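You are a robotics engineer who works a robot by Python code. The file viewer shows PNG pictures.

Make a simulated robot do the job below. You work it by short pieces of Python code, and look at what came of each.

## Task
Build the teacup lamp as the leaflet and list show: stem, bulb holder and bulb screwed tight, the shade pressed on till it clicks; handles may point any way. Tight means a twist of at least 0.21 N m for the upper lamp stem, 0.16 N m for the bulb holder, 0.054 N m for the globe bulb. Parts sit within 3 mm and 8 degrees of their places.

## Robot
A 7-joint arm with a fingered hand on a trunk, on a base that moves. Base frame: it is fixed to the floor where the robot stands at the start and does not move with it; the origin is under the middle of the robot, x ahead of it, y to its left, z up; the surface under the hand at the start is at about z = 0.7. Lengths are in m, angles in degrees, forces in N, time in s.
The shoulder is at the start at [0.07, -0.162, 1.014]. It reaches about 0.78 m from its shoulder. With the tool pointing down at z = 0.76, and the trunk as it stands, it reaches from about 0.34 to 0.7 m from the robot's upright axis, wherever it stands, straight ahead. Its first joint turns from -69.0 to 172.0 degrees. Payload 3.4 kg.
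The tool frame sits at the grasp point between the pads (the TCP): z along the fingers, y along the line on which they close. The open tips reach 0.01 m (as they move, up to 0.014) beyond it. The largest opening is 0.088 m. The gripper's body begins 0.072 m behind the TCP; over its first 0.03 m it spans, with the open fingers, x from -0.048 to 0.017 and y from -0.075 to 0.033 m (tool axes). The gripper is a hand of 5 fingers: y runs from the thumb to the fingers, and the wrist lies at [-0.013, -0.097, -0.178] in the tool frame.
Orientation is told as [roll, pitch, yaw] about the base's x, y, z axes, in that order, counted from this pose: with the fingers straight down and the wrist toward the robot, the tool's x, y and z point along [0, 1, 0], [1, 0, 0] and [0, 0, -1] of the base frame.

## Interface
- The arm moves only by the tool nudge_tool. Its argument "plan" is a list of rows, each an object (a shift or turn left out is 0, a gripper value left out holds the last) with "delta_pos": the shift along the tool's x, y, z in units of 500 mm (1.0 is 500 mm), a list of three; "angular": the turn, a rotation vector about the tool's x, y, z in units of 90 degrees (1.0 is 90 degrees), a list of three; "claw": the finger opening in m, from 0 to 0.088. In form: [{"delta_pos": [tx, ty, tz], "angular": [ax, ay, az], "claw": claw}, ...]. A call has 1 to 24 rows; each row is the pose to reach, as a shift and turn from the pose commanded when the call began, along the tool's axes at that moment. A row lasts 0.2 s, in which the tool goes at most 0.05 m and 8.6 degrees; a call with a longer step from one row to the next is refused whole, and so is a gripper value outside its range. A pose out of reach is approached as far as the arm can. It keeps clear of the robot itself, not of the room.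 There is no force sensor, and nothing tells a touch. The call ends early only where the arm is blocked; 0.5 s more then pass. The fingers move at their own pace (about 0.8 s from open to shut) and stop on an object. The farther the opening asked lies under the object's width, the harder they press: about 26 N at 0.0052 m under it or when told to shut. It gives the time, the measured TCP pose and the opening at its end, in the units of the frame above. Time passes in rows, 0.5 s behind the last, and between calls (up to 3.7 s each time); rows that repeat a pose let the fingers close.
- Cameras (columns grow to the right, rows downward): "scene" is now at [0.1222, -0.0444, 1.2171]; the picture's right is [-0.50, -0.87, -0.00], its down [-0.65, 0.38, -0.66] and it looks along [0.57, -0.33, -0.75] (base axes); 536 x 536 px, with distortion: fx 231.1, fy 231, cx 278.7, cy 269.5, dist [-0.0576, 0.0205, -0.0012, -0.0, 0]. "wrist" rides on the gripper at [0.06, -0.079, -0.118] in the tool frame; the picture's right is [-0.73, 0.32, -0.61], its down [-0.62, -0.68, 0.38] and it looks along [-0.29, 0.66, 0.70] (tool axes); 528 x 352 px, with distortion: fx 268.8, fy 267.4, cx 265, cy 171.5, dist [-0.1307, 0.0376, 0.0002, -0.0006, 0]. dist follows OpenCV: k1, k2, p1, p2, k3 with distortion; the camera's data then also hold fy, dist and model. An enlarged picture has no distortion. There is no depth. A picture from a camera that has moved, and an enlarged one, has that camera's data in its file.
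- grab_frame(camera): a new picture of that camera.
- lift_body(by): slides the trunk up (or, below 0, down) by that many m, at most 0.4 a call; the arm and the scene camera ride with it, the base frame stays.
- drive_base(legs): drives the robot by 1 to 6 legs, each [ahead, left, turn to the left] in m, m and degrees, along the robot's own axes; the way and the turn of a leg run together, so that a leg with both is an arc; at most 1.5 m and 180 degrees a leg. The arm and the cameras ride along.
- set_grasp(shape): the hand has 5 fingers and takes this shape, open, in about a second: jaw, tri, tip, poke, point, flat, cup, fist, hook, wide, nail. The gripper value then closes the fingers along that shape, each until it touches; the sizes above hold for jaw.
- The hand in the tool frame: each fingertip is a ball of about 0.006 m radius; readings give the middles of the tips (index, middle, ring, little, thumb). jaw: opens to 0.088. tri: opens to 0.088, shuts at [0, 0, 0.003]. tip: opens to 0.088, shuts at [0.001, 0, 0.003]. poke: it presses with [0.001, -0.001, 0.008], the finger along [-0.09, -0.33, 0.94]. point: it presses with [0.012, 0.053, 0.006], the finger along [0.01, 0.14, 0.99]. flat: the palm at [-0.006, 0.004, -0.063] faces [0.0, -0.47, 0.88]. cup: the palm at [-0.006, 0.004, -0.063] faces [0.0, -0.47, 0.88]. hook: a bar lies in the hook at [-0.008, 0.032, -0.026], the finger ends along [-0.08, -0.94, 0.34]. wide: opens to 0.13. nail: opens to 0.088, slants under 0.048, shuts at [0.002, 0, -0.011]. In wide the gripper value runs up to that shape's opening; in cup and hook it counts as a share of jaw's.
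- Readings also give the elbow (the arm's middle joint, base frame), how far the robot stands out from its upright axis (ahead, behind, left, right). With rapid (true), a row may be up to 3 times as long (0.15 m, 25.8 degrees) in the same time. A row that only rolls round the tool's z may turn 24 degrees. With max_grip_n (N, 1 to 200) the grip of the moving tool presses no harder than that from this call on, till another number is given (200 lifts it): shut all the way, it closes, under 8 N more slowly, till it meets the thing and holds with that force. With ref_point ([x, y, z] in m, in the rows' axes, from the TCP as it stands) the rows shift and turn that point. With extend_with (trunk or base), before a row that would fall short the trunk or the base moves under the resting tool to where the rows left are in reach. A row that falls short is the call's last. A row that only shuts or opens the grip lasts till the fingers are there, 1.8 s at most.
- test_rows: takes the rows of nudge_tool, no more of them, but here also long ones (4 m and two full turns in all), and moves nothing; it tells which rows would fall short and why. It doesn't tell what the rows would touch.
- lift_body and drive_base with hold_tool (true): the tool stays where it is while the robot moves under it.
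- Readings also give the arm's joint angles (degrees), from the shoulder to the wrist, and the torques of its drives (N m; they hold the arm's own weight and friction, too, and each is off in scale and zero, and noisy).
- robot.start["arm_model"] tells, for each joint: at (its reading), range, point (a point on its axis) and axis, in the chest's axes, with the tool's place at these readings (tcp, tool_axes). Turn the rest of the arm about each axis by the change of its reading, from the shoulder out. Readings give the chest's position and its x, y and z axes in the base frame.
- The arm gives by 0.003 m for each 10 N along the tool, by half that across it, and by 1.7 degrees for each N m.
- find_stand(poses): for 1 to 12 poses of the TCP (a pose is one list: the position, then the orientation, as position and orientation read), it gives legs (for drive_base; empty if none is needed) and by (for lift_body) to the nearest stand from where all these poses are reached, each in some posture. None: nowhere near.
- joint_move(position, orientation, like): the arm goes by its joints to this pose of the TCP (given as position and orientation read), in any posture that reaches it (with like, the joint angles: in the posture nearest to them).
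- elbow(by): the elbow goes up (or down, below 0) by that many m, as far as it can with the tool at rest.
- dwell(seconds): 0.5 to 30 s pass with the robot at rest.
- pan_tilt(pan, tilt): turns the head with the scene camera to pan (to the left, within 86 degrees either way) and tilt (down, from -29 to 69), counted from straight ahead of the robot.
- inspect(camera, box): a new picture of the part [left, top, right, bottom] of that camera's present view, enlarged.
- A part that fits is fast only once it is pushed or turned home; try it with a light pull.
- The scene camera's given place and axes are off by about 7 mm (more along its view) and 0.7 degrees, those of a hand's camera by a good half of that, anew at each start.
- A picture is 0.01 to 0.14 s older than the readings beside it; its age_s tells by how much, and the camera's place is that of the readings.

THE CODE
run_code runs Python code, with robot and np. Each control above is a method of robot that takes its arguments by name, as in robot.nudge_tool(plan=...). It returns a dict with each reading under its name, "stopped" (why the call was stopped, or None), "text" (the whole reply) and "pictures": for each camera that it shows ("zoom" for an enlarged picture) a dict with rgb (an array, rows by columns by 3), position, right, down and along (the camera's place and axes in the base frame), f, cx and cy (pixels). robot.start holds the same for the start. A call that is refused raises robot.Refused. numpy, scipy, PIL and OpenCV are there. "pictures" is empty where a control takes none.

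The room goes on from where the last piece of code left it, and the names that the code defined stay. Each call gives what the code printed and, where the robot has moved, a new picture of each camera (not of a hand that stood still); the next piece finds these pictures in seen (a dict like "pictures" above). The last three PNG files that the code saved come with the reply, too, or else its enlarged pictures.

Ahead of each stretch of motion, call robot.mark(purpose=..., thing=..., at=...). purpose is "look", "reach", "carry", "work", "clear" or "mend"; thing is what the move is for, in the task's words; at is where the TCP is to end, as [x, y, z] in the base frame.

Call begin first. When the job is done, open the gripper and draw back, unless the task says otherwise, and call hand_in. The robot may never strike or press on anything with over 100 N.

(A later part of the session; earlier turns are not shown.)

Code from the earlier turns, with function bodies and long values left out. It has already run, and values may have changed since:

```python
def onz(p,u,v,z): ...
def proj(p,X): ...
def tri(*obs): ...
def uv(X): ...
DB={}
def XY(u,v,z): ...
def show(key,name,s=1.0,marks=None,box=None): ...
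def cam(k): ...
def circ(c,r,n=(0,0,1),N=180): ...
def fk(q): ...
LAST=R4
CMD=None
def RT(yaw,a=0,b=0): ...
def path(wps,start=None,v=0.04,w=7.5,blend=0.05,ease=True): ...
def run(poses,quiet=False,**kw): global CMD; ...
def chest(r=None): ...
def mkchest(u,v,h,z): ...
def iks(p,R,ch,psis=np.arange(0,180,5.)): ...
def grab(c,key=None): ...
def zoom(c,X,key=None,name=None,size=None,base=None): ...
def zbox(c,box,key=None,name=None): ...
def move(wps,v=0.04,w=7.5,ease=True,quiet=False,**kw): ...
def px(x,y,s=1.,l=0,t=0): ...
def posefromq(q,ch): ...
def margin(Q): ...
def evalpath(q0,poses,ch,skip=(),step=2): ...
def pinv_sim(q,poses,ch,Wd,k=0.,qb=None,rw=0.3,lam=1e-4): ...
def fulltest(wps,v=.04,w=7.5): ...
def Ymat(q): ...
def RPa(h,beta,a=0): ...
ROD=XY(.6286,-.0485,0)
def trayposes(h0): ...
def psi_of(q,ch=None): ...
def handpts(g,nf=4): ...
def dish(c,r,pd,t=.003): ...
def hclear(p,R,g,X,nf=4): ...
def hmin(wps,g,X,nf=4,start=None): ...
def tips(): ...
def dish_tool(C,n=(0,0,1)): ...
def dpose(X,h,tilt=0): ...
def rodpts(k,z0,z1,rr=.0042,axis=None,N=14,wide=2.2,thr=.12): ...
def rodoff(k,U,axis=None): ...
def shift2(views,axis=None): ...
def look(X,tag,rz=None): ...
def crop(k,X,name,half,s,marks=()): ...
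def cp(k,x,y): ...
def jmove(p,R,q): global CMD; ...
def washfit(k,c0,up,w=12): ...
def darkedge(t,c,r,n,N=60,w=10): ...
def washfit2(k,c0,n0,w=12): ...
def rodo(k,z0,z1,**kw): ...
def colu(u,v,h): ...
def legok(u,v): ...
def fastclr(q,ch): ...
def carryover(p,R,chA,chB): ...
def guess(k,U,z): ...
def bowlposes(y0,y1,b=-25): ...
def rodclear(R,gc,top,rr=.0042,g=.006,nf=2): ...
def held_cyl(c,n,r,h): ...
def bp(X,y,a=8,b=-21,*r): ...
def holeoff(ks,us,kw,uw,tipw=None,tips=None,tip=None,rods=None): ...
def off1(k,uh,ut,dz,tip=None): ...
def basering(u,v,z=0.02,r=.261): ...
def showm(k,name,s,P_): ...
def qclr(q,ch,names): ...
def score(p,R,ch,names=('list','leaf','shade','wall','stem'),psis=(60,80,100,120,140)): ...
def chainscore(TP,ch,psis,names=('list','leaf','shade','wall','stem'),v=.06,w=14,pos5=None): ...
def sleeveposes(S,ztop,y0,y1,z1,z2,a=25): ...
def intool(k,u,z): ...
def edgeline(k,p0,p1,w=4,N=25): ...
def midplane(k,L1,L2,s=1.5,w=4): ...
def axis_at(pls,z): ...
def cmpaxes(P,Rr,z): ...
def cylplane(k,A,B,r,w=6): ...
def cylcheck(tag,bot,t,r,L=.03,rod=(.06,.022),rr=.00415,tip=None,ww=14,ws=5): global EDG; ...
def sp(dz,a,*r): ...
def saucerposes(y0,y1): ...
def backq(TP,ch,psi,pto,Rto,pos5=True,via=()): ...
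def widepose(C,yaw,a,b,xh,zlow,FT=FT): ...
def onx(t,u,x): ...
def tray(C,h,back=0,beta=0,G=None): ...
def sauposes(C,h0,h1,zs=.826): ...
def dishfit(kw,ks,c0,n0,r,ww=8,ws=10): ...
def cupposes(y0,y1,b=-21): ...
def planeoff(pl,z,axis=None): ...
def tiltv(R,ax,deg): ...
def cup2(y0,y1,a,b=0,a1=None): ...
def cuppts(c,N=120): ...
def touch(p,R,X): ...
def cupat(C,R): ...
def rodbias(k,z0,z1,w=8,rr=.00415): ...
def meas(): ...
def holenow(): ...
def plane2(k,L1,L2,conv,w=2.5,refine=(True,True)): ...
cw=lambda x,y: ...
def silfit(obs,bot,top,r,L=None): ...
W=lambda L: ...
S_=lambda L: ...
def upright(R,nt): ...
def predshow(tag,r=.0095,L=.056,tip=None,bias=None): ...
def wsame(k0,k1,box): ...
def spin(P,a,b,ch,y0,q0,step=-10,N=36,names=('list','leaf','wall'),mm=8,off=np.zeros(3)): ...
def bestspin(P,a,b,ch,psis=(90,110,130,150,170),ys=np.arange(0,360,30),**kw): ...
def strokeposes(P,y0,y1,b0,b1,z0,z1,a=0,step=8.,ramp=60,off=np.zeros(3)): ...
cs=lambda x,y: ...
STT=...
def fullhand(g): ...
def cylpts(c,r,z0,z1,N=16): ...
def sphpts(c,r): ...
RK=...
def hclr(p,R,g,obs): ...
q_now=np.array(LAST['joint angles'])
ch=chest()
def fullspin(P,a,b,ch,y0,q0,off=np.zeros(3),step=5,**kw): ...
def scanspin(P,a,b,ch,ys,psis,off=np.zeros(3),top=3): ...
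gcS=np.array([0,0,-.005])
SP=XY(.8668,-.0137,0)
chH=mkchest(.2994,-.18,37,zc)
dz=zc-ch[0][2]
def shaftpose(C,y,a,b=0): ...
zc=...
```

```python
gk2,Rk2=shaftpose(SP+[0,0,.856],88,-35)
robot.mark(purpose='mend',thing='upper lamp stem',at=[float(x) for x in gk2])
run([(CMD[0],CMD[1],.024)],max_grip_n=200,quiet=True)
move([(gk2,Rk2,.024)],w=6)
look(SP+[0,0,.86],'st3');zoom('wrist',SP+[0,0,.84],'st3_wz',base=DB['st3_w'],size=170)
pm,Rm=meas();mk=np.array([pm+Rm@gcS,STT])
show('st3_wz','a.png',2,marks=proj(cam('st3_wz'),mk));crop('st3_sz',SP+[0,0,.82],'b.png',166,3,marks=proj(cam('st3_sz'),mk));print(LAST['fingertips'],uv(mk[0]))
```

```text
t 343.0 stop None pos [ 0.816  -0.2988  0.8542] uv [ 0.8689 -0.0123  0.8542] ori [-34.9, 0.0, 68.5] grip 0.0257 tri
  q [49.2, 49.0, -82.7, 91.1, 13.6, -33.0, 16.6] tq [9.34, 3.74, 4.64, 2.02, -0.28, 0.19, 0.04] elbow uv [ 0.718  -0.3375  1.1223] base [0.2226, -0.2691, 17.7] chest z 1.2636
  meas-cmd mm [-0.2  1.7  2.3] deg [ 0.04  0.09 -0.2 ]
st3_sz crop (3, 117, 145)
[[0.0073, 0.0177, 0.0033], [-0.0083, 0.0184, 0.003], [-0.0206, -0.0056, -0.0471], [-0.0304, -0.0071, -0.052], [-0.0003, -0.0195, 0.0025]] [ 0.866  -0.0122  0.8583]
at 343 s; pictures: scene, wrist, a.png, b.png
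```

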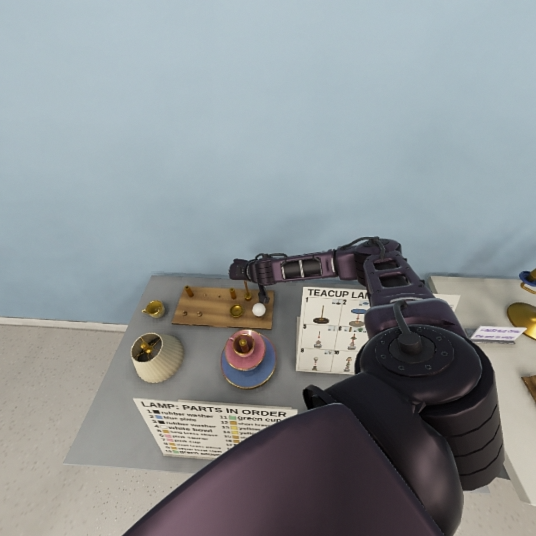

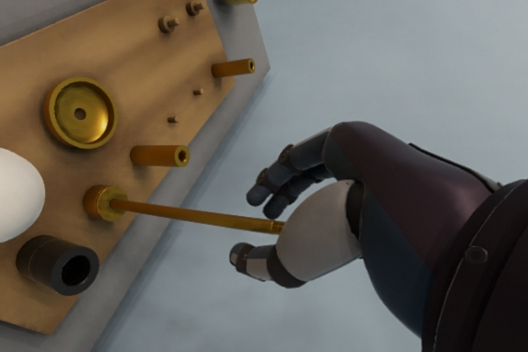

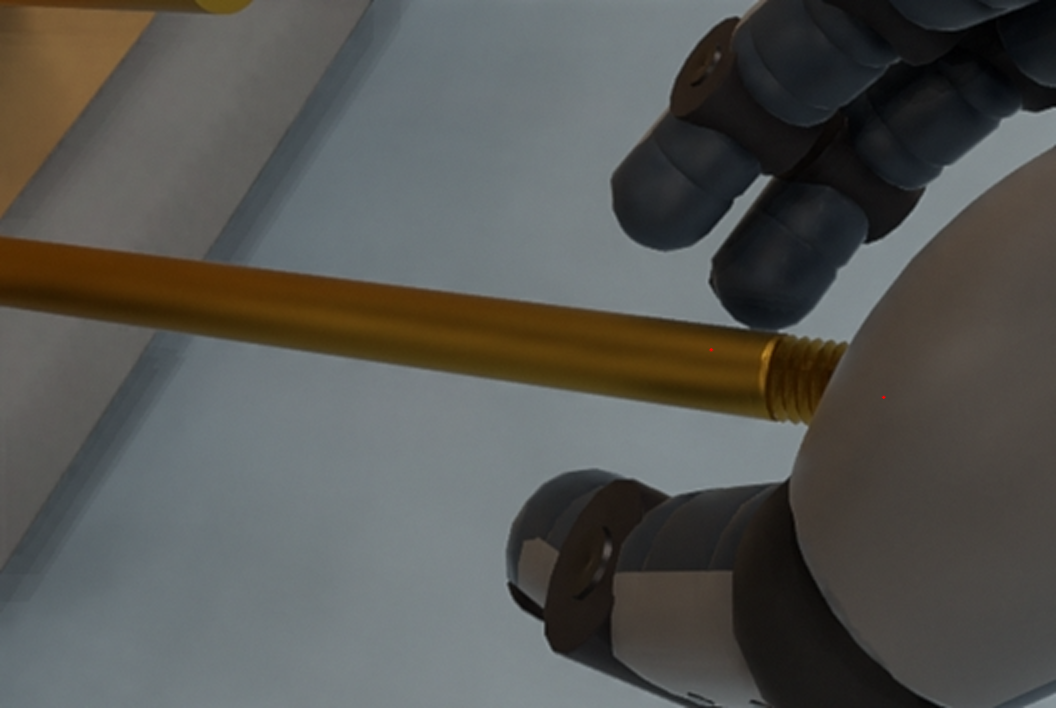

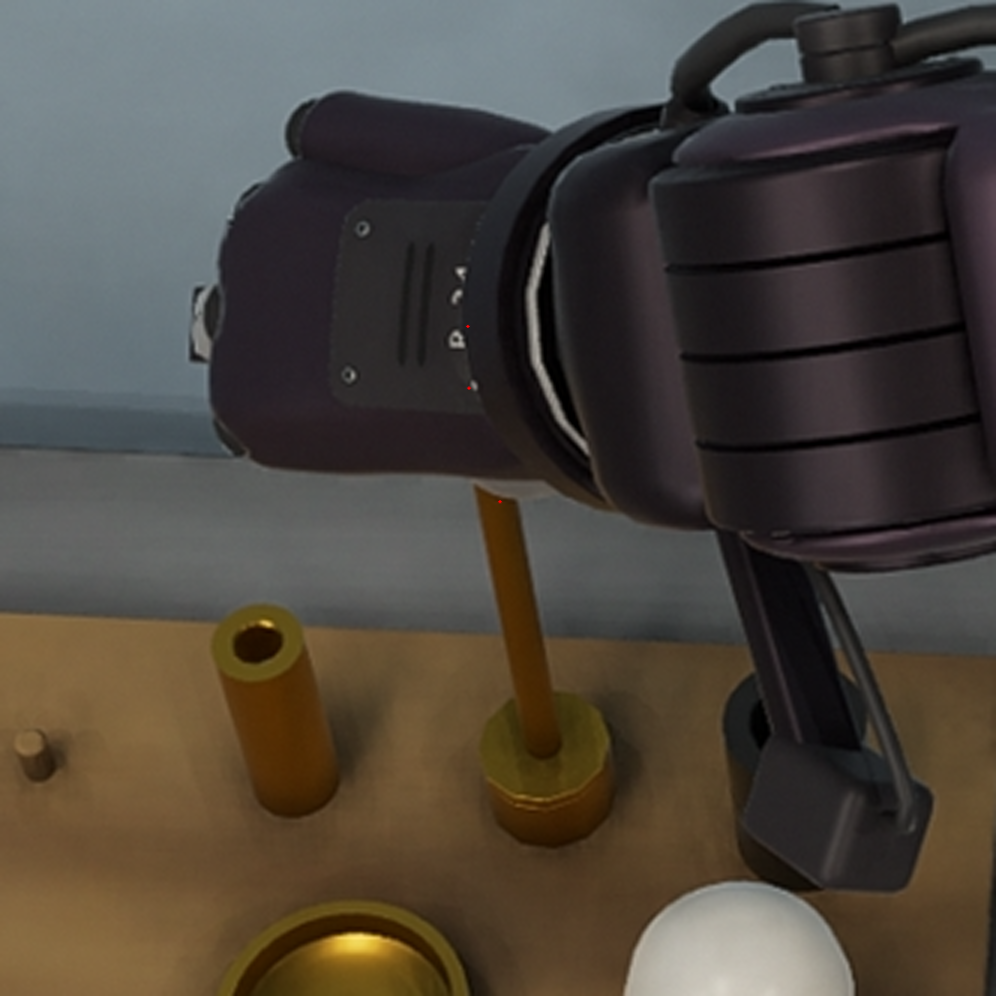

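```python
robot.mark(purpose='reach',thing='upper lamp stem',at=[float(x) for x in gk2])
run([(CMD[0],Rk2,0.0)]*2,max_grip_n=8);print(LAST['fingertips'])
look(SP+[0,0,.82],'st4');zoom('wrist',SP+[0,0,.80],'st4_wz',base=DB['st4_w'],size=260)
show('st4_wz','a.png',2);crop('st4_sz',SP+[0,0,.82],'b.png',166,3)
```

```text
t 344.8 stop None pos [ 0.8161 -0.2988  0.8541] uv [ 0.869  -0.0123  0.8541] ori [-34.9, 0.0, 68.6] grip 0.0022 tri
  q [49.2, 48.9, -82.7, 91.1, 13.5, -32.9, 16.6] tq [8.99, 4.09, 4.38, 1.75, -0.29, 0.2, 0.0] elbow uv [ 0.7204 -0.3345  1.1196] base [0.2226, -0.2691, 17.7] chest z 1.2636
  meas-cmd mm [-0.1  1.7  2.2] deg [ 0.04  0.09 -0.1 ]
[[0.0077, 0.0084, 0.0046], [-0.0069, 0.0014, 0.0014], [-0.0213, -0.0058, -0.0509], [-0.0301, -0.0072, -0.0552], [0.0003, -0.0059, 0.0014]]
st4_sz crop (3, 105, 103)
at 345 s; pictures: scene, wrist, a.png, b.png
```

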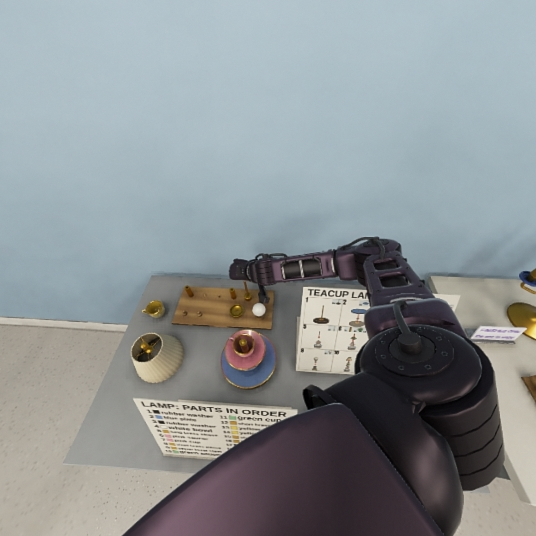

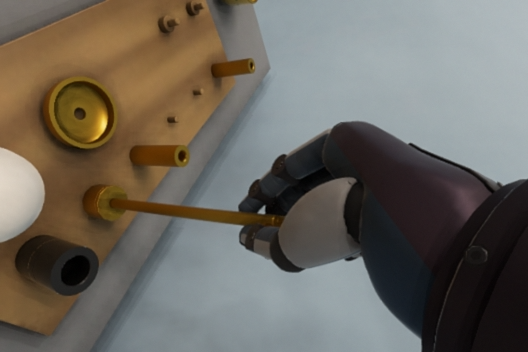

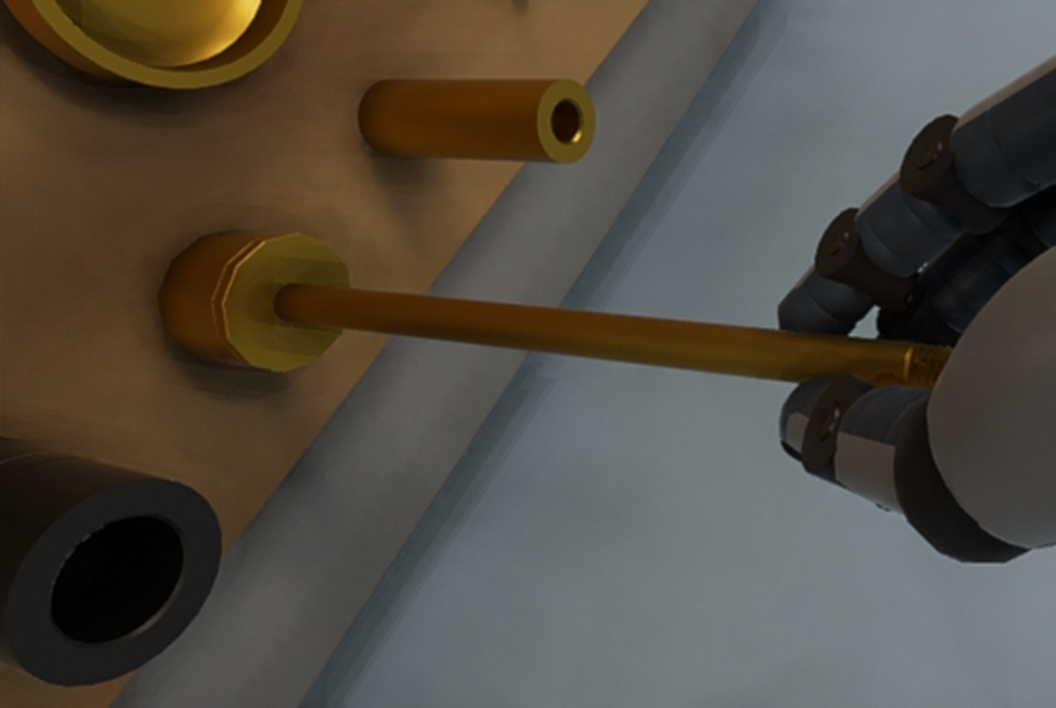

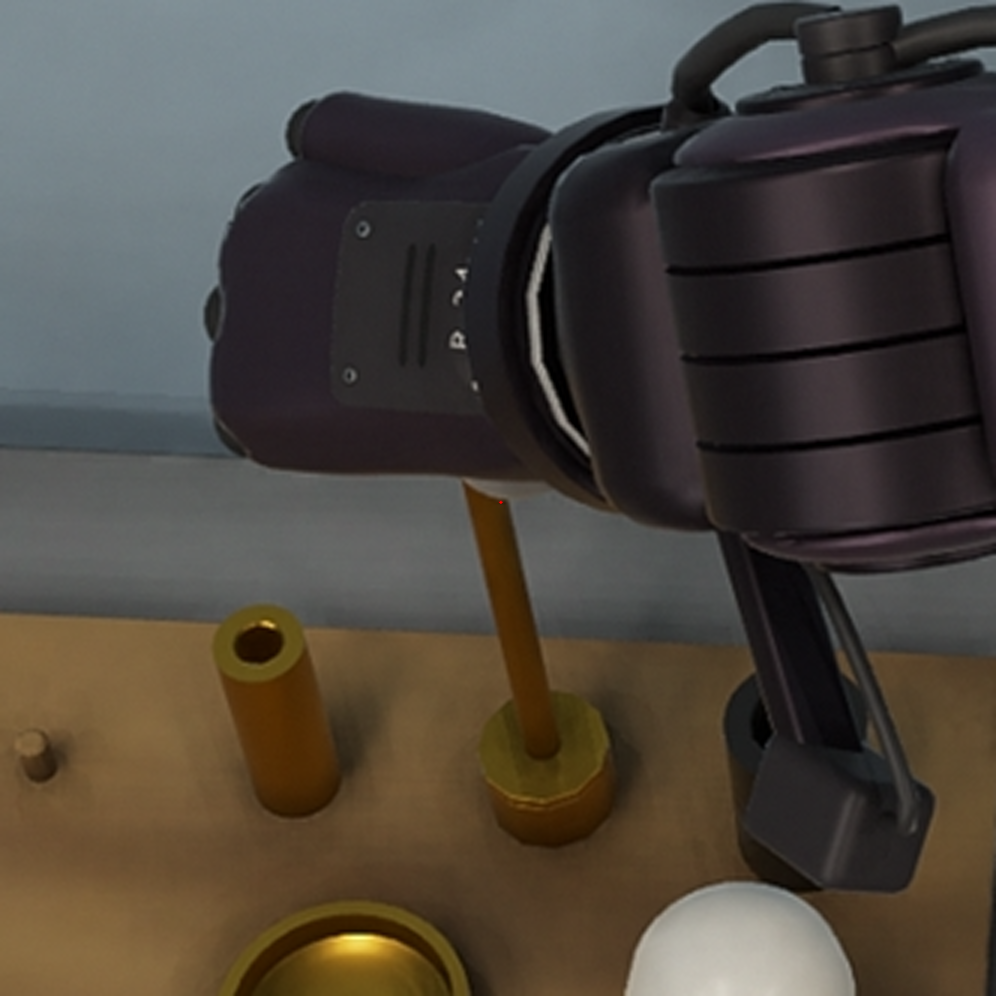

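```python
robot.mark(purpose='carry',thing='upper lamp stem',at=[float(x) for x in ROD+[0,0,1.045]])
u4=proj(cam('st4_w'),SP+[0,0,.80]);BX4=[int(u4[0]-130),int(u4[1]-86.7),int(u4[0]+130),int(u4[1]+86.7)]
move([(CMD[0]+[0,0,.02],Rk2)],v=.008);print(LAST['fingertips'])
look(SP+[0,0,.82],'st5');zbox('wrist',BX4,'st5_wz')
show('st5_wz','a.png',2);crop('st5_sz',SP+[0,0,.82],'b.png',166,3)
```

```text
t 346.2 stop None pos [ 0.8173 -0.3015  0.8728] uv [ 0.871  -0.0144  0.8728] ori [-34.9, 0.0, 68.6] grip 0.0023 tri
  q [51.4, 50.7, -83.0, 94.5, 16.5, -35.0, 15.1] tq [10.3, 4.38, 4.6, 1.75, -0.31, 0.24, -0.03] elbow uv [ 0.7236 -0.342   1.1329] base [0.2226, -0.2691, 17.7] chest z 1.2636
  meas-cmd mm [ 1.1 -1.   0.9] deg [ 0.04  0.09 -0.1 ]
[[0.0065, 0.0077, 0.0031], [-0.0073, 0.0008, 0.0004], [-0.0212, -0.0045, -0.0547], [-0.0311, -0.0042, -0.0599], [0.0004, -0.0051, 0.0017]]
st5_sz crop (3, 105, 103)
at 346 s; pictures: scene, wrist, a.png, b.png
```

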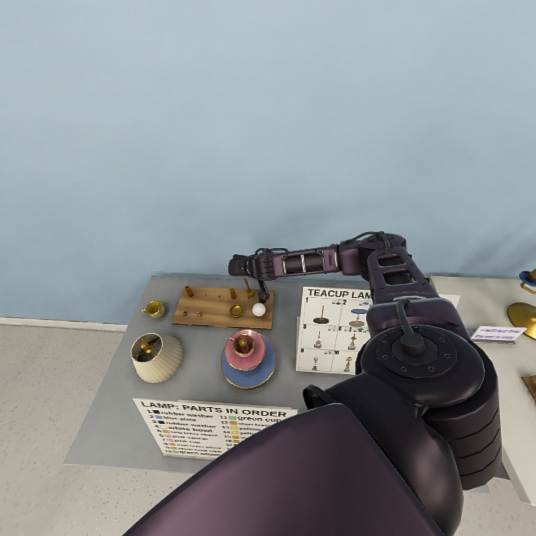

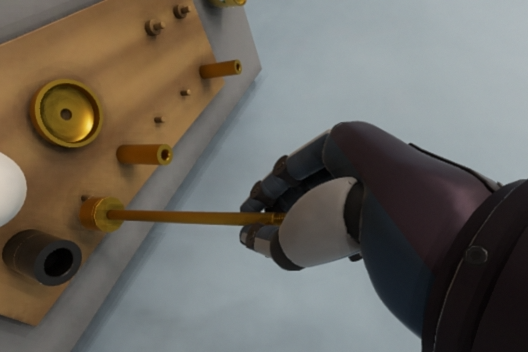

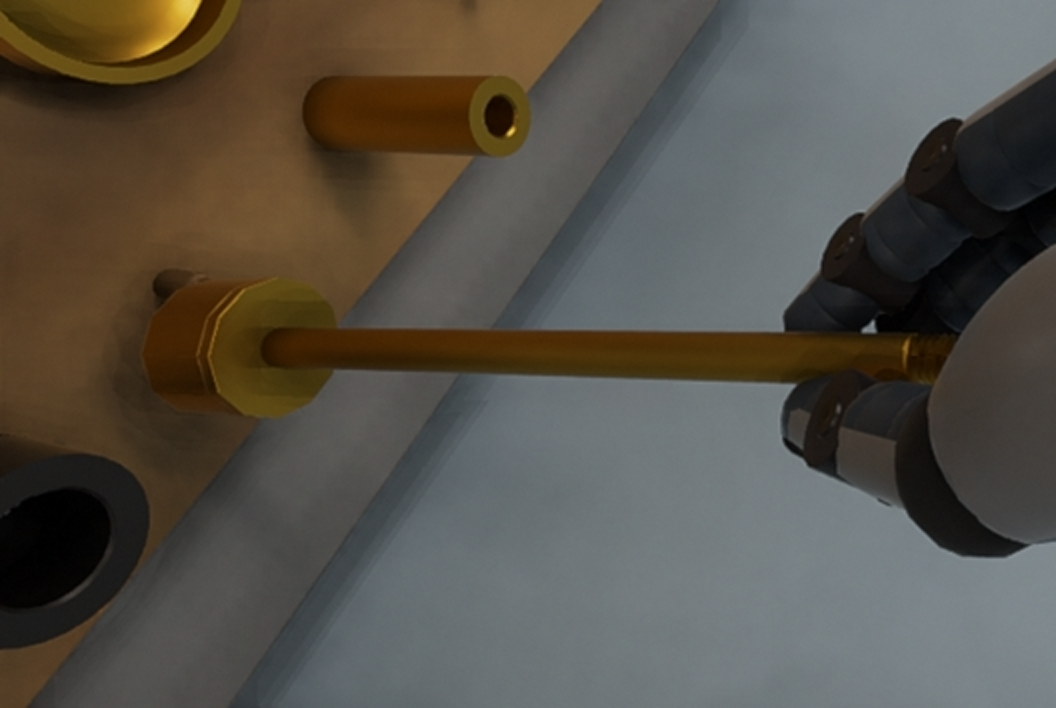

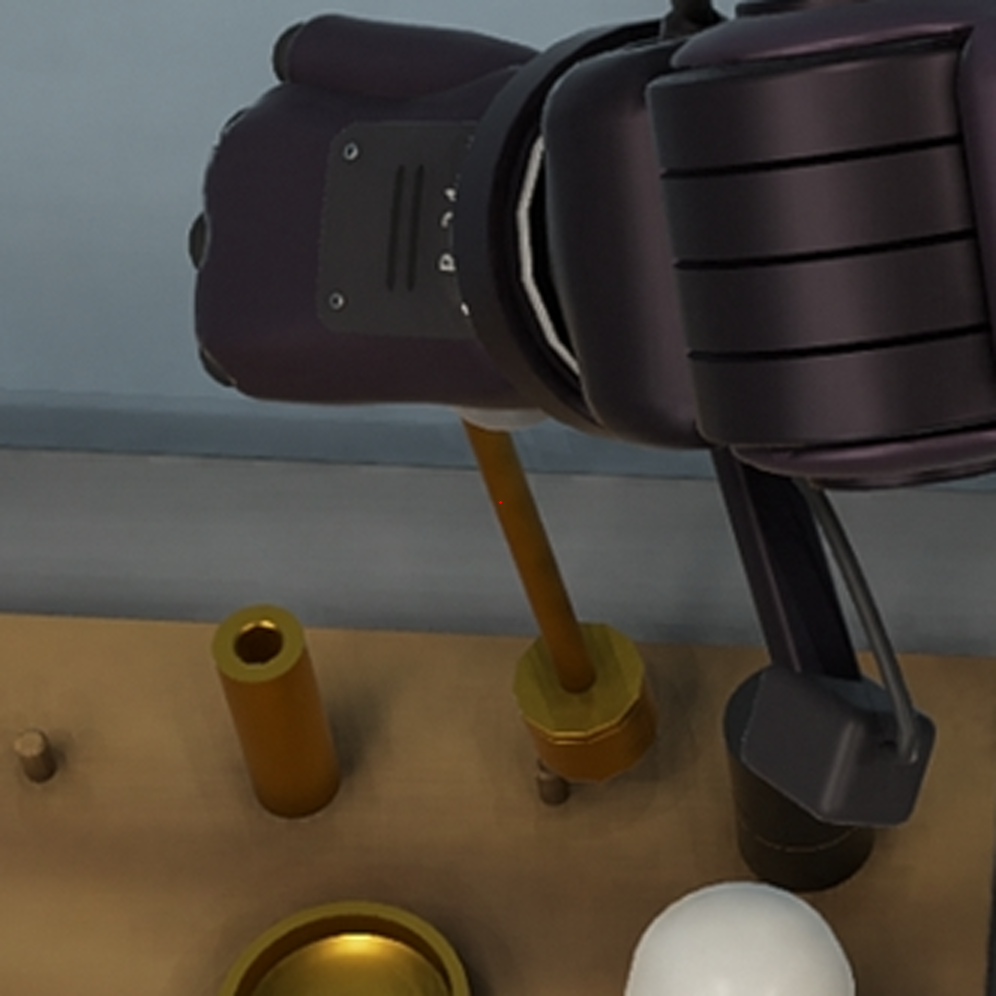

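```python
EDG={};cs=lambda x,y:cp('st5_sz',x,y)
Pp=[plane2('st5_wz',((350,329),(770,332)),((350,369),(770,382)),cw),plane2('st5_sz',((470,435),(537,620)),((512,435),(578,620)),cs,1.5)]
A_,B_=axis_at(Pp,.75),axis_at(Pp,.87);n_=(B_-A_)/np.linalg.norm(B_-A_);print(uv(A_),uv(B_),np.degrees(uv(n_)[:2]))
Xc,e=tri((cam('st5_wz'),*cw(272,347)),(cam('st5_sz'),*cs(580,679)));print(uv(Xc),e)
pm,Rm=meas();NT=Rm.T@n_;HT=Rm.T@(Xc-.0205*n_-pm);GT=HT+NT*(-HT@NT);print('NT',NT.round(3),'HT',HT.round(4),'grip pt',GT.round(4),-HT@NT)
def stempose(B,y,ht=None):
    R=upright(RT(y,-35,0),NT);return B-R@(HT if ht is None else ht),R
HELD=np.vstack([HT+NT*s for s in np.linspace(0,.16,17)]+[circ(HT,.0142,NT,N=12)])
q_now=np.array(LAST['joint angles']);chH=mkchest(.2994,-.18,37,1.45);dz=1.45-chest()[0][2]
for y1 in (195,205):
    wp=[stempose(ROD+[0,0,.925],y1-5),stempose(ROD+[0,0,.908],y1)]
    Q2,mg,w,e=evalpath(q_now,path(wp,start=(CMD[0]+[0,0,dz],CMD[1])),chH,skip=('stem','lamp'));print(y1,mg,w,Q2[-1].round(),psi_of(Q2[-1],chH),np.abs(Q2[:,5]).min())
    for psi in (90,100,105):
        for _,q,m in iks(*stempose(ROD+[0,0,.90],y1),chH,(psi,)):
            if q[4]>0 and q[1]<90 and q[0]>0:
                Q=pinv_sim(q,[stempose(ROD+[0,0,.898],y) for y in np.arange(y1-5,80,-5)],chH,None);print('   ',psi,q.round(),round(margin(Q)),np.abs(Q[:,5]).min().round(),np.abs(np.diff(Q,axis=0)).max().round(),Q[-1].round())
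```

```text
[ 0.8766 -0.0192  0.75  ] [ 0.8703 -0.0098  0.87  ] [-2.9916  4.4885]
[ 0.8766 -0.0205  0.7407] [0.0001, 0.0001]
NT [-0.524  0.076 -0.848] HT [ 0.0816 -0.0075  0.1291] grip pt [ 0.0015  0.0042 -0.0005] 0.15281015781906207
195 -13 (0.036, 'pcup', 'held') [  96.   27. -160.   96.   11.   42.  -14.] 137.5 2.7296076901537525
    90 [  49.   49.  -82.   95.  116.  -66. -141.] 12 18.0 17.0 [-15.  32. -36. 132. -14. -57.  -4.]
    100 [  60.   49.  -98.   95.  124.  -60. -145.] 12 8.0 33.0 [-10.  37. -43. 132. -16. -59.   4.]
    105 [  65.   49. -105.   95.  128.  -56. -148.] -2 5.0 12.0 [  64.   40. -133.  132.  160.   83. -110.]
205 -14 (0.036, 'pcup', 'held') [  96.   22. -161.   92.    6.   49.  -15.] 137.5 0.2818152006378844
    90 [  53.   46.  -85.   91.  116.  -74. -147.] 11 17.0 18.0 [-14.  33. -36. 132. -14. -58.  -3.]
    100 [  62.   45. -100.   91.  124.  -67. -151.] -4 9.0 26.0 [  67.   37. -137.  132.  160.   84. -106.]
    105 [  67.   45. -107.   91.  128.  -64. -153.] -1 5.0 11.0 [  63.   40. -132.  132.  160.   82. -110.]
at 346 s; pictures: none, as the robot has not moved
```

```python
st=(CMD[0]+[0,0,dz],CMD[1])
for mid in (((.70,-.035),100),((.70,-.035),115),((.66,-.04),110),((.72,-.03),125),((.75,.03),120),((.70,.02),120)):
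    wp=[stempose(XY(*mid[0],.925),mid[1]),stempose(ROD+[0,0,.922],170),stempose(ROD+[0,0,.908],198)]
    Q2,mg,w,e=evalpath(q_now,path(wp,start=st),chH,skip=('stem','lamp'));print(mid,mg,w,Q2[-1].round(),psi_of(Q2[-1],chH),np.abs(Q2[:,5]).min().round(),np.abs(np.diff(Q2,axis=0)).max().round())
qt=[q for _,q,m in iks(*stempose(ROD+[0,0,.925],198),chH,(90,)) if q[4]>0 and q[1]<90 and q[0]>0][0]
for s_ in np.linspace(0,1,9):
    p,R=posefromq(q_now+(qt-q_now)*s_,chH);print(uv(p+R@HT).round(3),np.degrees(np.arccos((R@NT)[2])).round())
```

```text
((0.7, -0.035), 100) -13 (0.036, 'pcup', 'held') [  96.   26. -160.   95.    9.   44.  -14.] 137.5 3.0 14.0
((0.7, -0.035), 115) -14 (0.036, 'pcup', 'held') [  96.   25. -161.   95.   10.   44.  -15.] 137.5 1.0 14.0
((0.66, -0.04), 110) -14 (0.036, 'pcup', 'held') [  96.   25. -161.   95.   10.   44.  -15.] 137.5 1.0 15.0
((0.72, -0.03), 125) -14 (0.036, 'pcup', 'held') [  96.   25. -161.   95.   10.   44.  -15.] 137.5 3.0 12.0
((0.75, 0.03), 120) -15 (0.036, 'pcup', 'held') [  96.   24. -162.   95.   11.   45.  -16.] 137.5 3.0 12.0
((0.7, 0.02), 120) -15 (0.036, 'pcup', 'held') [  96.   24. -162.   95.   12.   45.  -16.] 137.5 4.0 13.0
[ 0.873 -0.018  0.908] 6.0
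[ 0.861 -0.062  0.897] 15.0
[ 0.844 -0.098  0.893] 24.0
[ 0.823 -0.123  0.891] 30.0
[ 0.799 -0.135  0.891] 33.0
[ 0.77  -0.133  0.891] 31.0
[ 0.733 -0.117  0.893] 25.0
[ 0.686 -0.088  0.902] 14.0
[ 0.63  -0.05   0.924] 0.0
at 346 s; pictures: none, as the robot has not moved
```

```python
for psi in (60,70,80):
    q0=min([q for _,q,m in iks(*st,chH,(psi,))],key=lambda q:np.abs(q-q_now).max());el=(chH[1]@fk(q0)[2][3]+chH[0])[2]-(chH[1]@fk(q_now)[2][3]+chH[0])[2]
    for mid in (((.74,-.03),140),((.70,-.035),115)):
        wp=[stempose(XY(*mid[0],.925),mid[1]),stempose(ROD+[0,0,.922],175),stempose(ROD+[0,0,.908],195)]
        Q2,mg,w,e=evalpath(q0,path(wp,start=st),chH,skip=('stem','lamp'));print(psi,round(el,3),mid,mg,w,Q2[-1].round(),psi_of(Q2[-1],chH),np.abs(Q2[:,5]).min().round(),np.abs(np.diff(Q2,axis=0)).max().round())
print('arm lifts instead of the trunk')
for zc in (1.33,1.38):
    c_=mkchest(.2994,-.18,37,zc);d_=zc-chest()[0][2]
    wp=[stempose(XY(.83,-.02,.90),100),stempose(XY(.74,-.03,.925),140),stempose(ROD+[0,0,.922],175),stempose(ROD+[0,0,.908],195)]
    Q2,mg,w,e=evalpath(q_now,path(wp,start=(CMD[0]+[0,0,d_],CMD[1])),c_,skip=('stem','lamp'));print(zc,mg,w,Q2[-1].round(),psi_of(Q2[-1],c_),np.abs(Q2[:,5]).min().round(),np.abs(np.diff(Q2,axis=0)).max().round())
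```

```text
60 -0.082 ((0.74, -0.03), 140) 6 (0.036, 'pcup', 'held') [  38.   48.  -65.   96.  108.  -75. -136.] 77.5 29.0 14.0
60 -0.082 ((0.7, -0.035), 115) 8 (0.036, 'pcup', 'held') [  42.   49.  -70.   96.  110.  -73. -137.] 82.5 25.0 17.0
70 -0.057 ((0.74, -0.03), 140) 12 (0.036, 'pcup', 'held') [  47.   50.  -78.   96.  114.  -69. -139.] 87.5 19.0 19.0
70 -0.057 ((0.7, -0.035), 115) 16 (0.036, 'pcup', 'held') [  52.   50.  -86.   96.  118.  -65. -141.] 92.5 17.0 24.0
80 -0.031 ((0.74, -0.03), 140) -25 (0.036, 'pcup', 'held') [  99.   17. -172.   96.   31.   46.  -30.] 137.5 3.0 30.0
80 -0.031 ((0.7, -0.035), 115) -26 (0.036, 'pcup', 'held') [  99.   16. -173.   96.   32.   47.  -31.] 137.5 4.0 29.0
arm lifts instead of the trunk
1.33 16 (0.036, 'pcup', 'held') [  75.   58.  -96.  112.  129.  -65. -130.] 95.0 21.0 20.0
1.38 -27 (0.036, 'pcup', 'held') [ 112.   18. -174.  106.   29.   48.  -26.] 132.5 3.0 24.0
at 346 s; pictures: none, as the robot has not moved
```

```python
ch=chest()
for y1 in (185,195):
    wp=[stempose(XY(.872,-.02,.79),90),stempose(XY(.80,-.025,.90),120),stempose(XY(.70,-.035,.93),155),stempose(ROD+[0,0,.925],y1)]
    Q2,mg,w,e=evalpath(q_now,path(wp),ch,skip=('stem','lamp'));print(y1,mg,w,Q2[-1].round(),psi_of(Q2[-1],ch),np.abs(Q2[:,5]).min().round(),np.abs(np.diff(Q2,axis=0)).max().round(),Q2[:,1].max().round())
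    q=Q2[-1]
    for zc in np.linspace(ch[0][2],1.45,10): q=pinv_sim(q,[wp[-1]],mkchest(.2994,-.18,37,zc),None)[0]
    print('   lifted',q.round(),psi_of(q,chH))
    Q=pinv_sim(q,[stempose(ROD+[0,0,.908],y1)]+[stempose(ROD+[0,0,.898],y) for y in np.arange(y1,80,-5)],chH,None);print('   stroke',round(margin(Q)),np.abs(Q[:,5]).min().round(),np.abs(np.diff(Q,axis=0)).max().round(),Q[-1].round())
```

```text
185 18 (0.023, 'bulb', 'held') [  83.   64.  -89.  122.  131.  -63. -113.] 90.0 26.0 17.0 72.0
   lifted [  61.   55.  -98.  104.  124.  -51. -136.] 100.0
   stroke 12 8.0 33.0 [-10.  37. -43. 132. -16. -59.   4.]
195 10 (0.023, 'bulb', 'held') [  83.   59.  -89.  117.  134.  -71. -120.] 90.0 26.0 18.0 72.0
   lifted [  62.   51.  -97.   99.  124.  -60. -142.] 100.0
   stroke 12 8.0 32.0 [-10.  37. -42. 132. -16. -59.   4.]
at 346 s; pictures: none, as the robot has not moved
```

```python
y1=192
wp=[stempose(XY(.872,-.02,.80),90),stempose(XY(.81,-.02,.90),120),stempose(XY(.70,-.035,.935),155),stempose(ROD+[0,0,.925],y1)]
Q2,mg,w,e=evalpath(q_now,path(wp),ch,skip=('stem','lamp'));print(mg,w,fulltest(wp))
for zt in (1.36,1.39,1.41,1.43):
    q=Q2[-1];c_=mkchest(.2994,-.18,37,zt)
    for zc in np.linspace(ch[0][2],zt,10): q=pinv_sim(q,[wp[-1]],mkchest(.2994,-.18,37,zc),None)[0]
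    ys=np.arange(y1,70,-5);Q=pinv_sim(q,[stempose(ROD+[0,0,.898],y) for y in ys],c_,None)
    print(zt,psi_of(q,c_),'min q6',np.abs(Q[:,5]).min().round(),np.abs(np.diff(Q,axis=0)).max().round(),[(int(y),int(margin([x]))) for y,x in list(zip(ys,Q))[::3]])
```

```text
12 (0.023, 'bulb', 'held') every row is in reach
1.36 95.0 min q6 21.0 18.0 [(192, 19), (177, 27), (162, 20), (147, 12), (132, 6), (117, 0), (102, -3), (87, -4), (72, -17)]
1.39 97.5 min q6 17.0 19.0 [(192, 21), (177, 31), (162, 24), (147, 17), (132, 10), (117, 5), (102, 1), (87, 0), (72, -8)]
1.41 97.5 min q6 14.0 20.0 [(192, 22), (177, 34), (162, 27), (147, 20), (132, 13), (117, 8), (102, 5), (87, 4), (72, -2)]
1.43 97.5 min q6 11.0 22.0 [(192, 23), (177, 37), (162, 30), (147, 23), (132, 17), (117, 12), (102, 9), (87, 7), (72, 5)]
at 346 s; pictures: scene, wrist
```

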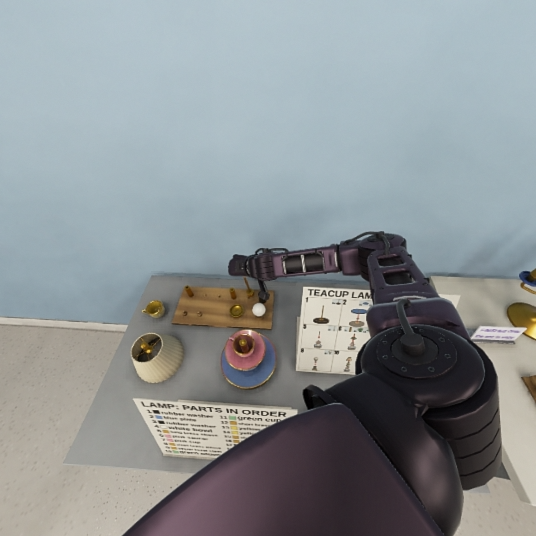

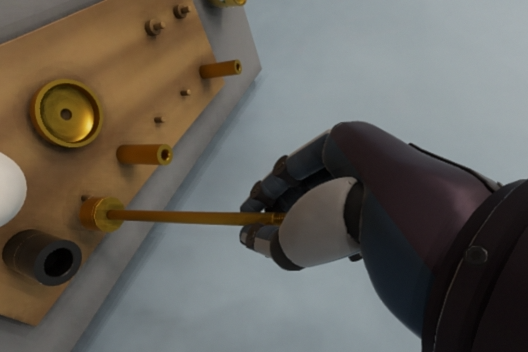

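```python
move(wp,v=.025,w=5);print(LAST['fingertips'])
grab('wrist','st6_w');zbox('wrist',BX4,'st6_wz');show('st6_wz','a.png',2)
```

```text
t 352.9 stop None pos [ 0.5843 -0.2521  1.0796] uv [ 0.6348 -0.0448  1.0796] ori [-31.5, -4.7, 172.4] grip 0.0003 tri
  q [84.6, 60.3, -89.7, 117.6, 134.3, -69.0, -117.7] tq [8.01, 0.24, 4.11, 0.08, 0.51, 0.21, 0.05] elbow uv [ 0.7453 -0.3657  1.2426] base [0.2226, -0.2691, 17.7] chest z 1.2614
  meas-cmd mm [2.7 0.5 1.8] deg [-0.19  0.35 -0.16]
[[0.0073, 0.0042, 0.0035], [-0.0067, 0.0019, 0.0014], [-0.0212, -0.0045, -0.0547], [-0.0311, -0.0042, -0.0599], [0.0005, -0.0017, 0.0015]]
at 353 s; pictures: scene, wrist, a.png
```

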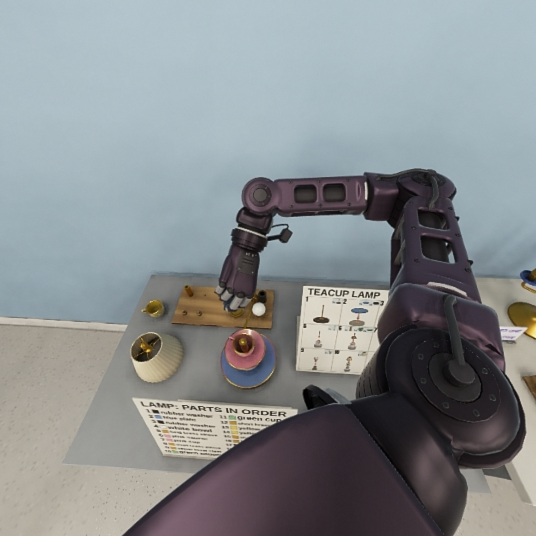

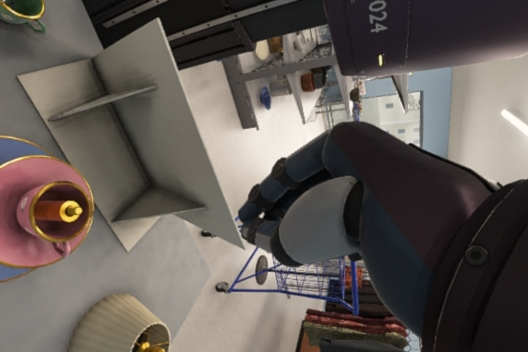

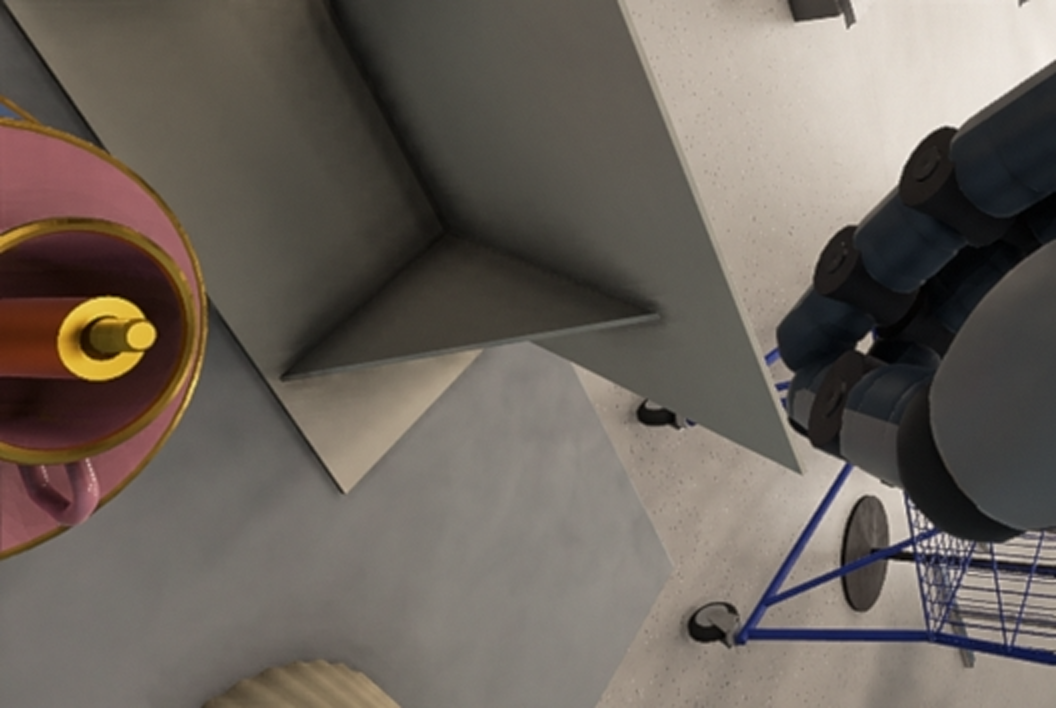

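```python
HELD=None
grab('scene','dr_s');zbox('scene',[195,265,295,365],'dr_z');show('dr_z','a.png',2)
zbox('scene',[120,240,320,440],'dr_z2');show('dr_z2','b.png',2)
```

```text
at 353 s; pictures: a.png, b.png
```

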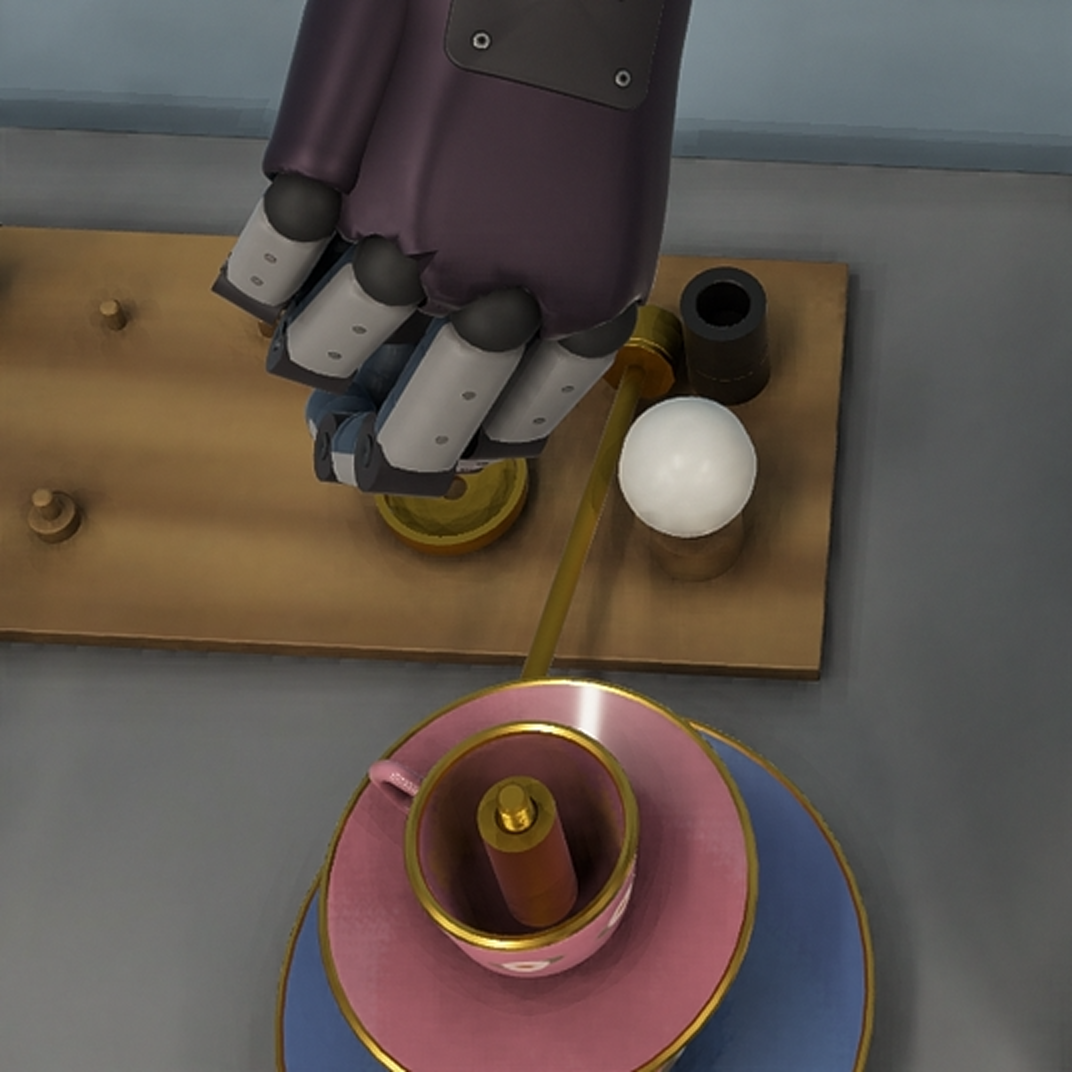

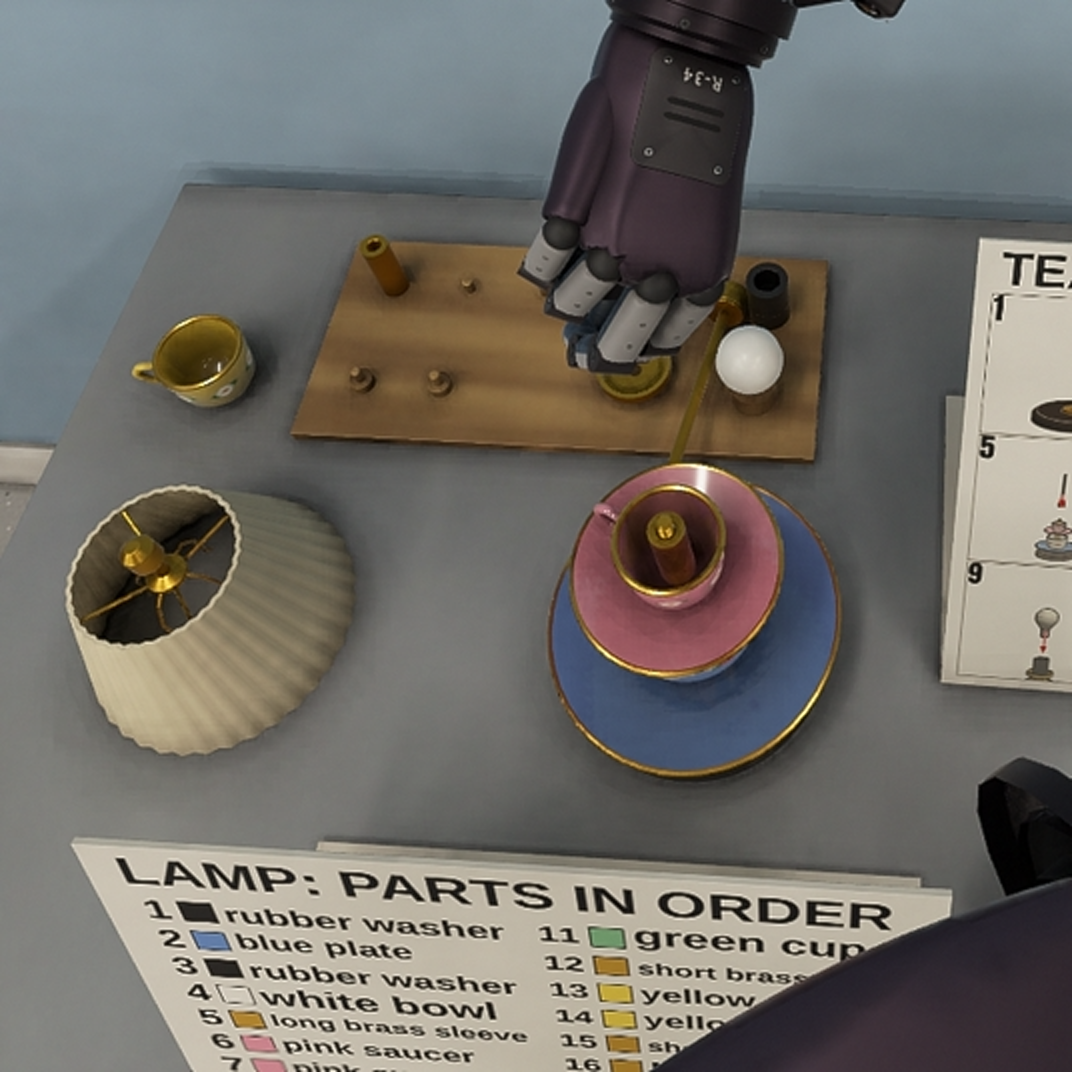

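```python
c2=lambda x,y:px(x,y,2);q_=cam('dr_z')
for n,p,z in (('cpl top face',(634,373),.7235),('shaft mid',(590,520),.719),('shaft edge',(540,668),.7145),('rack front L',(0,632),.71),('rack front R',(820,668),.71),('rack back R',(846,264),.71),('holder top',(723,302),.757),('bulb',(688,466),.762),('collar',(453,488),.712),('cpl far top',(660,308),.737),('stand',(697,545),.71)):
    print(n,uv(onz(q_,*c2(*p),z)).round(4))
crop('dr_z',XY(.83,-.04,.73),'a.png',100,5)
```

```text
cpl top face [ 0.8479 -0.0376  0.7235]
shaft mid [ 0.7925 -0.0289  0.719 ]
shaft edge [ 0.7406 -0.0187  0.7145]
rack front L [0.7453 0.1638 0.71  ]
rack front R [ 0.7476 -0.1104  0.71  ]
rack back R [ 0.9061 -0.1086  0.71  ]
holder top [ 0.8582 -0.0699  0.757 ]
bulb [ 0.7921 -0.0652  0.762 ]
collar [0.8055 0.0213 0.712 ]
cpl far top [ 0.8668 -0.0457  0.737 ]
stand [ 0.7896 -0.0652  0.71  ]
dr_z crop (5, 216, 104)
at 353 s; pictures: a.png
```

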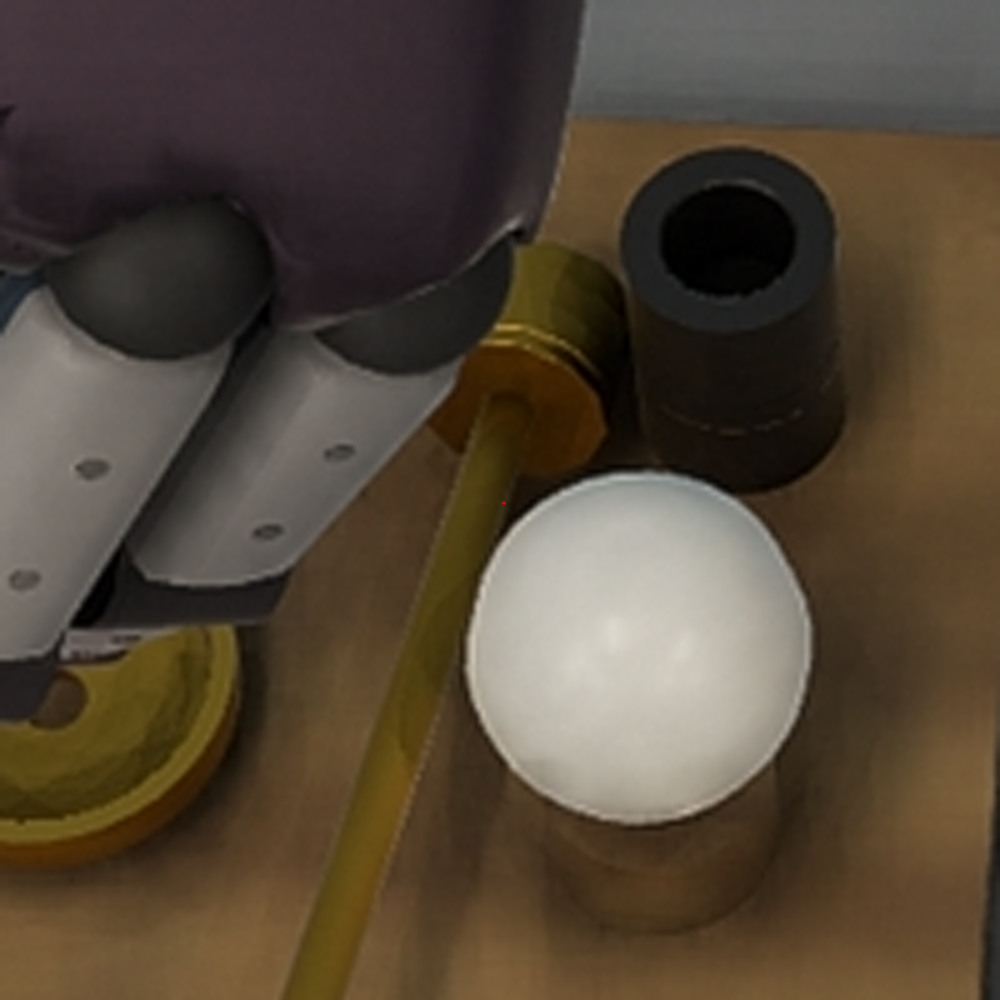

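```python
q_=cam('st3_w');show('st3_w','a.png',2);show('s1_w','b.png',2)
for n,k,p,z in (('wpeg1','s1_w',(38,131),.726),('wpeg2','s1_w',(62,210),.726),('peg.15','s1_w',(175,185),.72),('wpeg1b','s1_w',(39,139),.716),('wpeg2b','s1_w',(62,215),.716)): print(n,uv(onz(cam(k),*p,z)).round(4))
for n,p,z in (('wp1',(359,372),.726),('wp2',(436,376),.726),('peg',(466,283),.72),('rackFL',(293,433),.71),('rackBL',(362,243),.71)): print(n,uv(onz(cam('dr_z2'),*c2(*p),z)).round(4))
```

```text
wpeg1 [0.7844 0.2108 0.726 ]
wpeg2 [0.7848 0.1554 0.726 ]
peg.15 [0.8645 0.1537 0.72  ]
wpeg1b [0.7846 0.2103 0.716 ]
wpeg2b [0.7849 0.1549 0.716 ]
wp1 [0.7867 0.2093 0.726 ]
wp2 [0.7866 0.1551 0.726 ]
peg [0.8657 0.1558 0.72  ]
rackFL [0.7464 0.2479 0.71  ]
rackBL [0.9026 0.2483 0.71  ]
at 353 s; pictures: a.png, b.png
```

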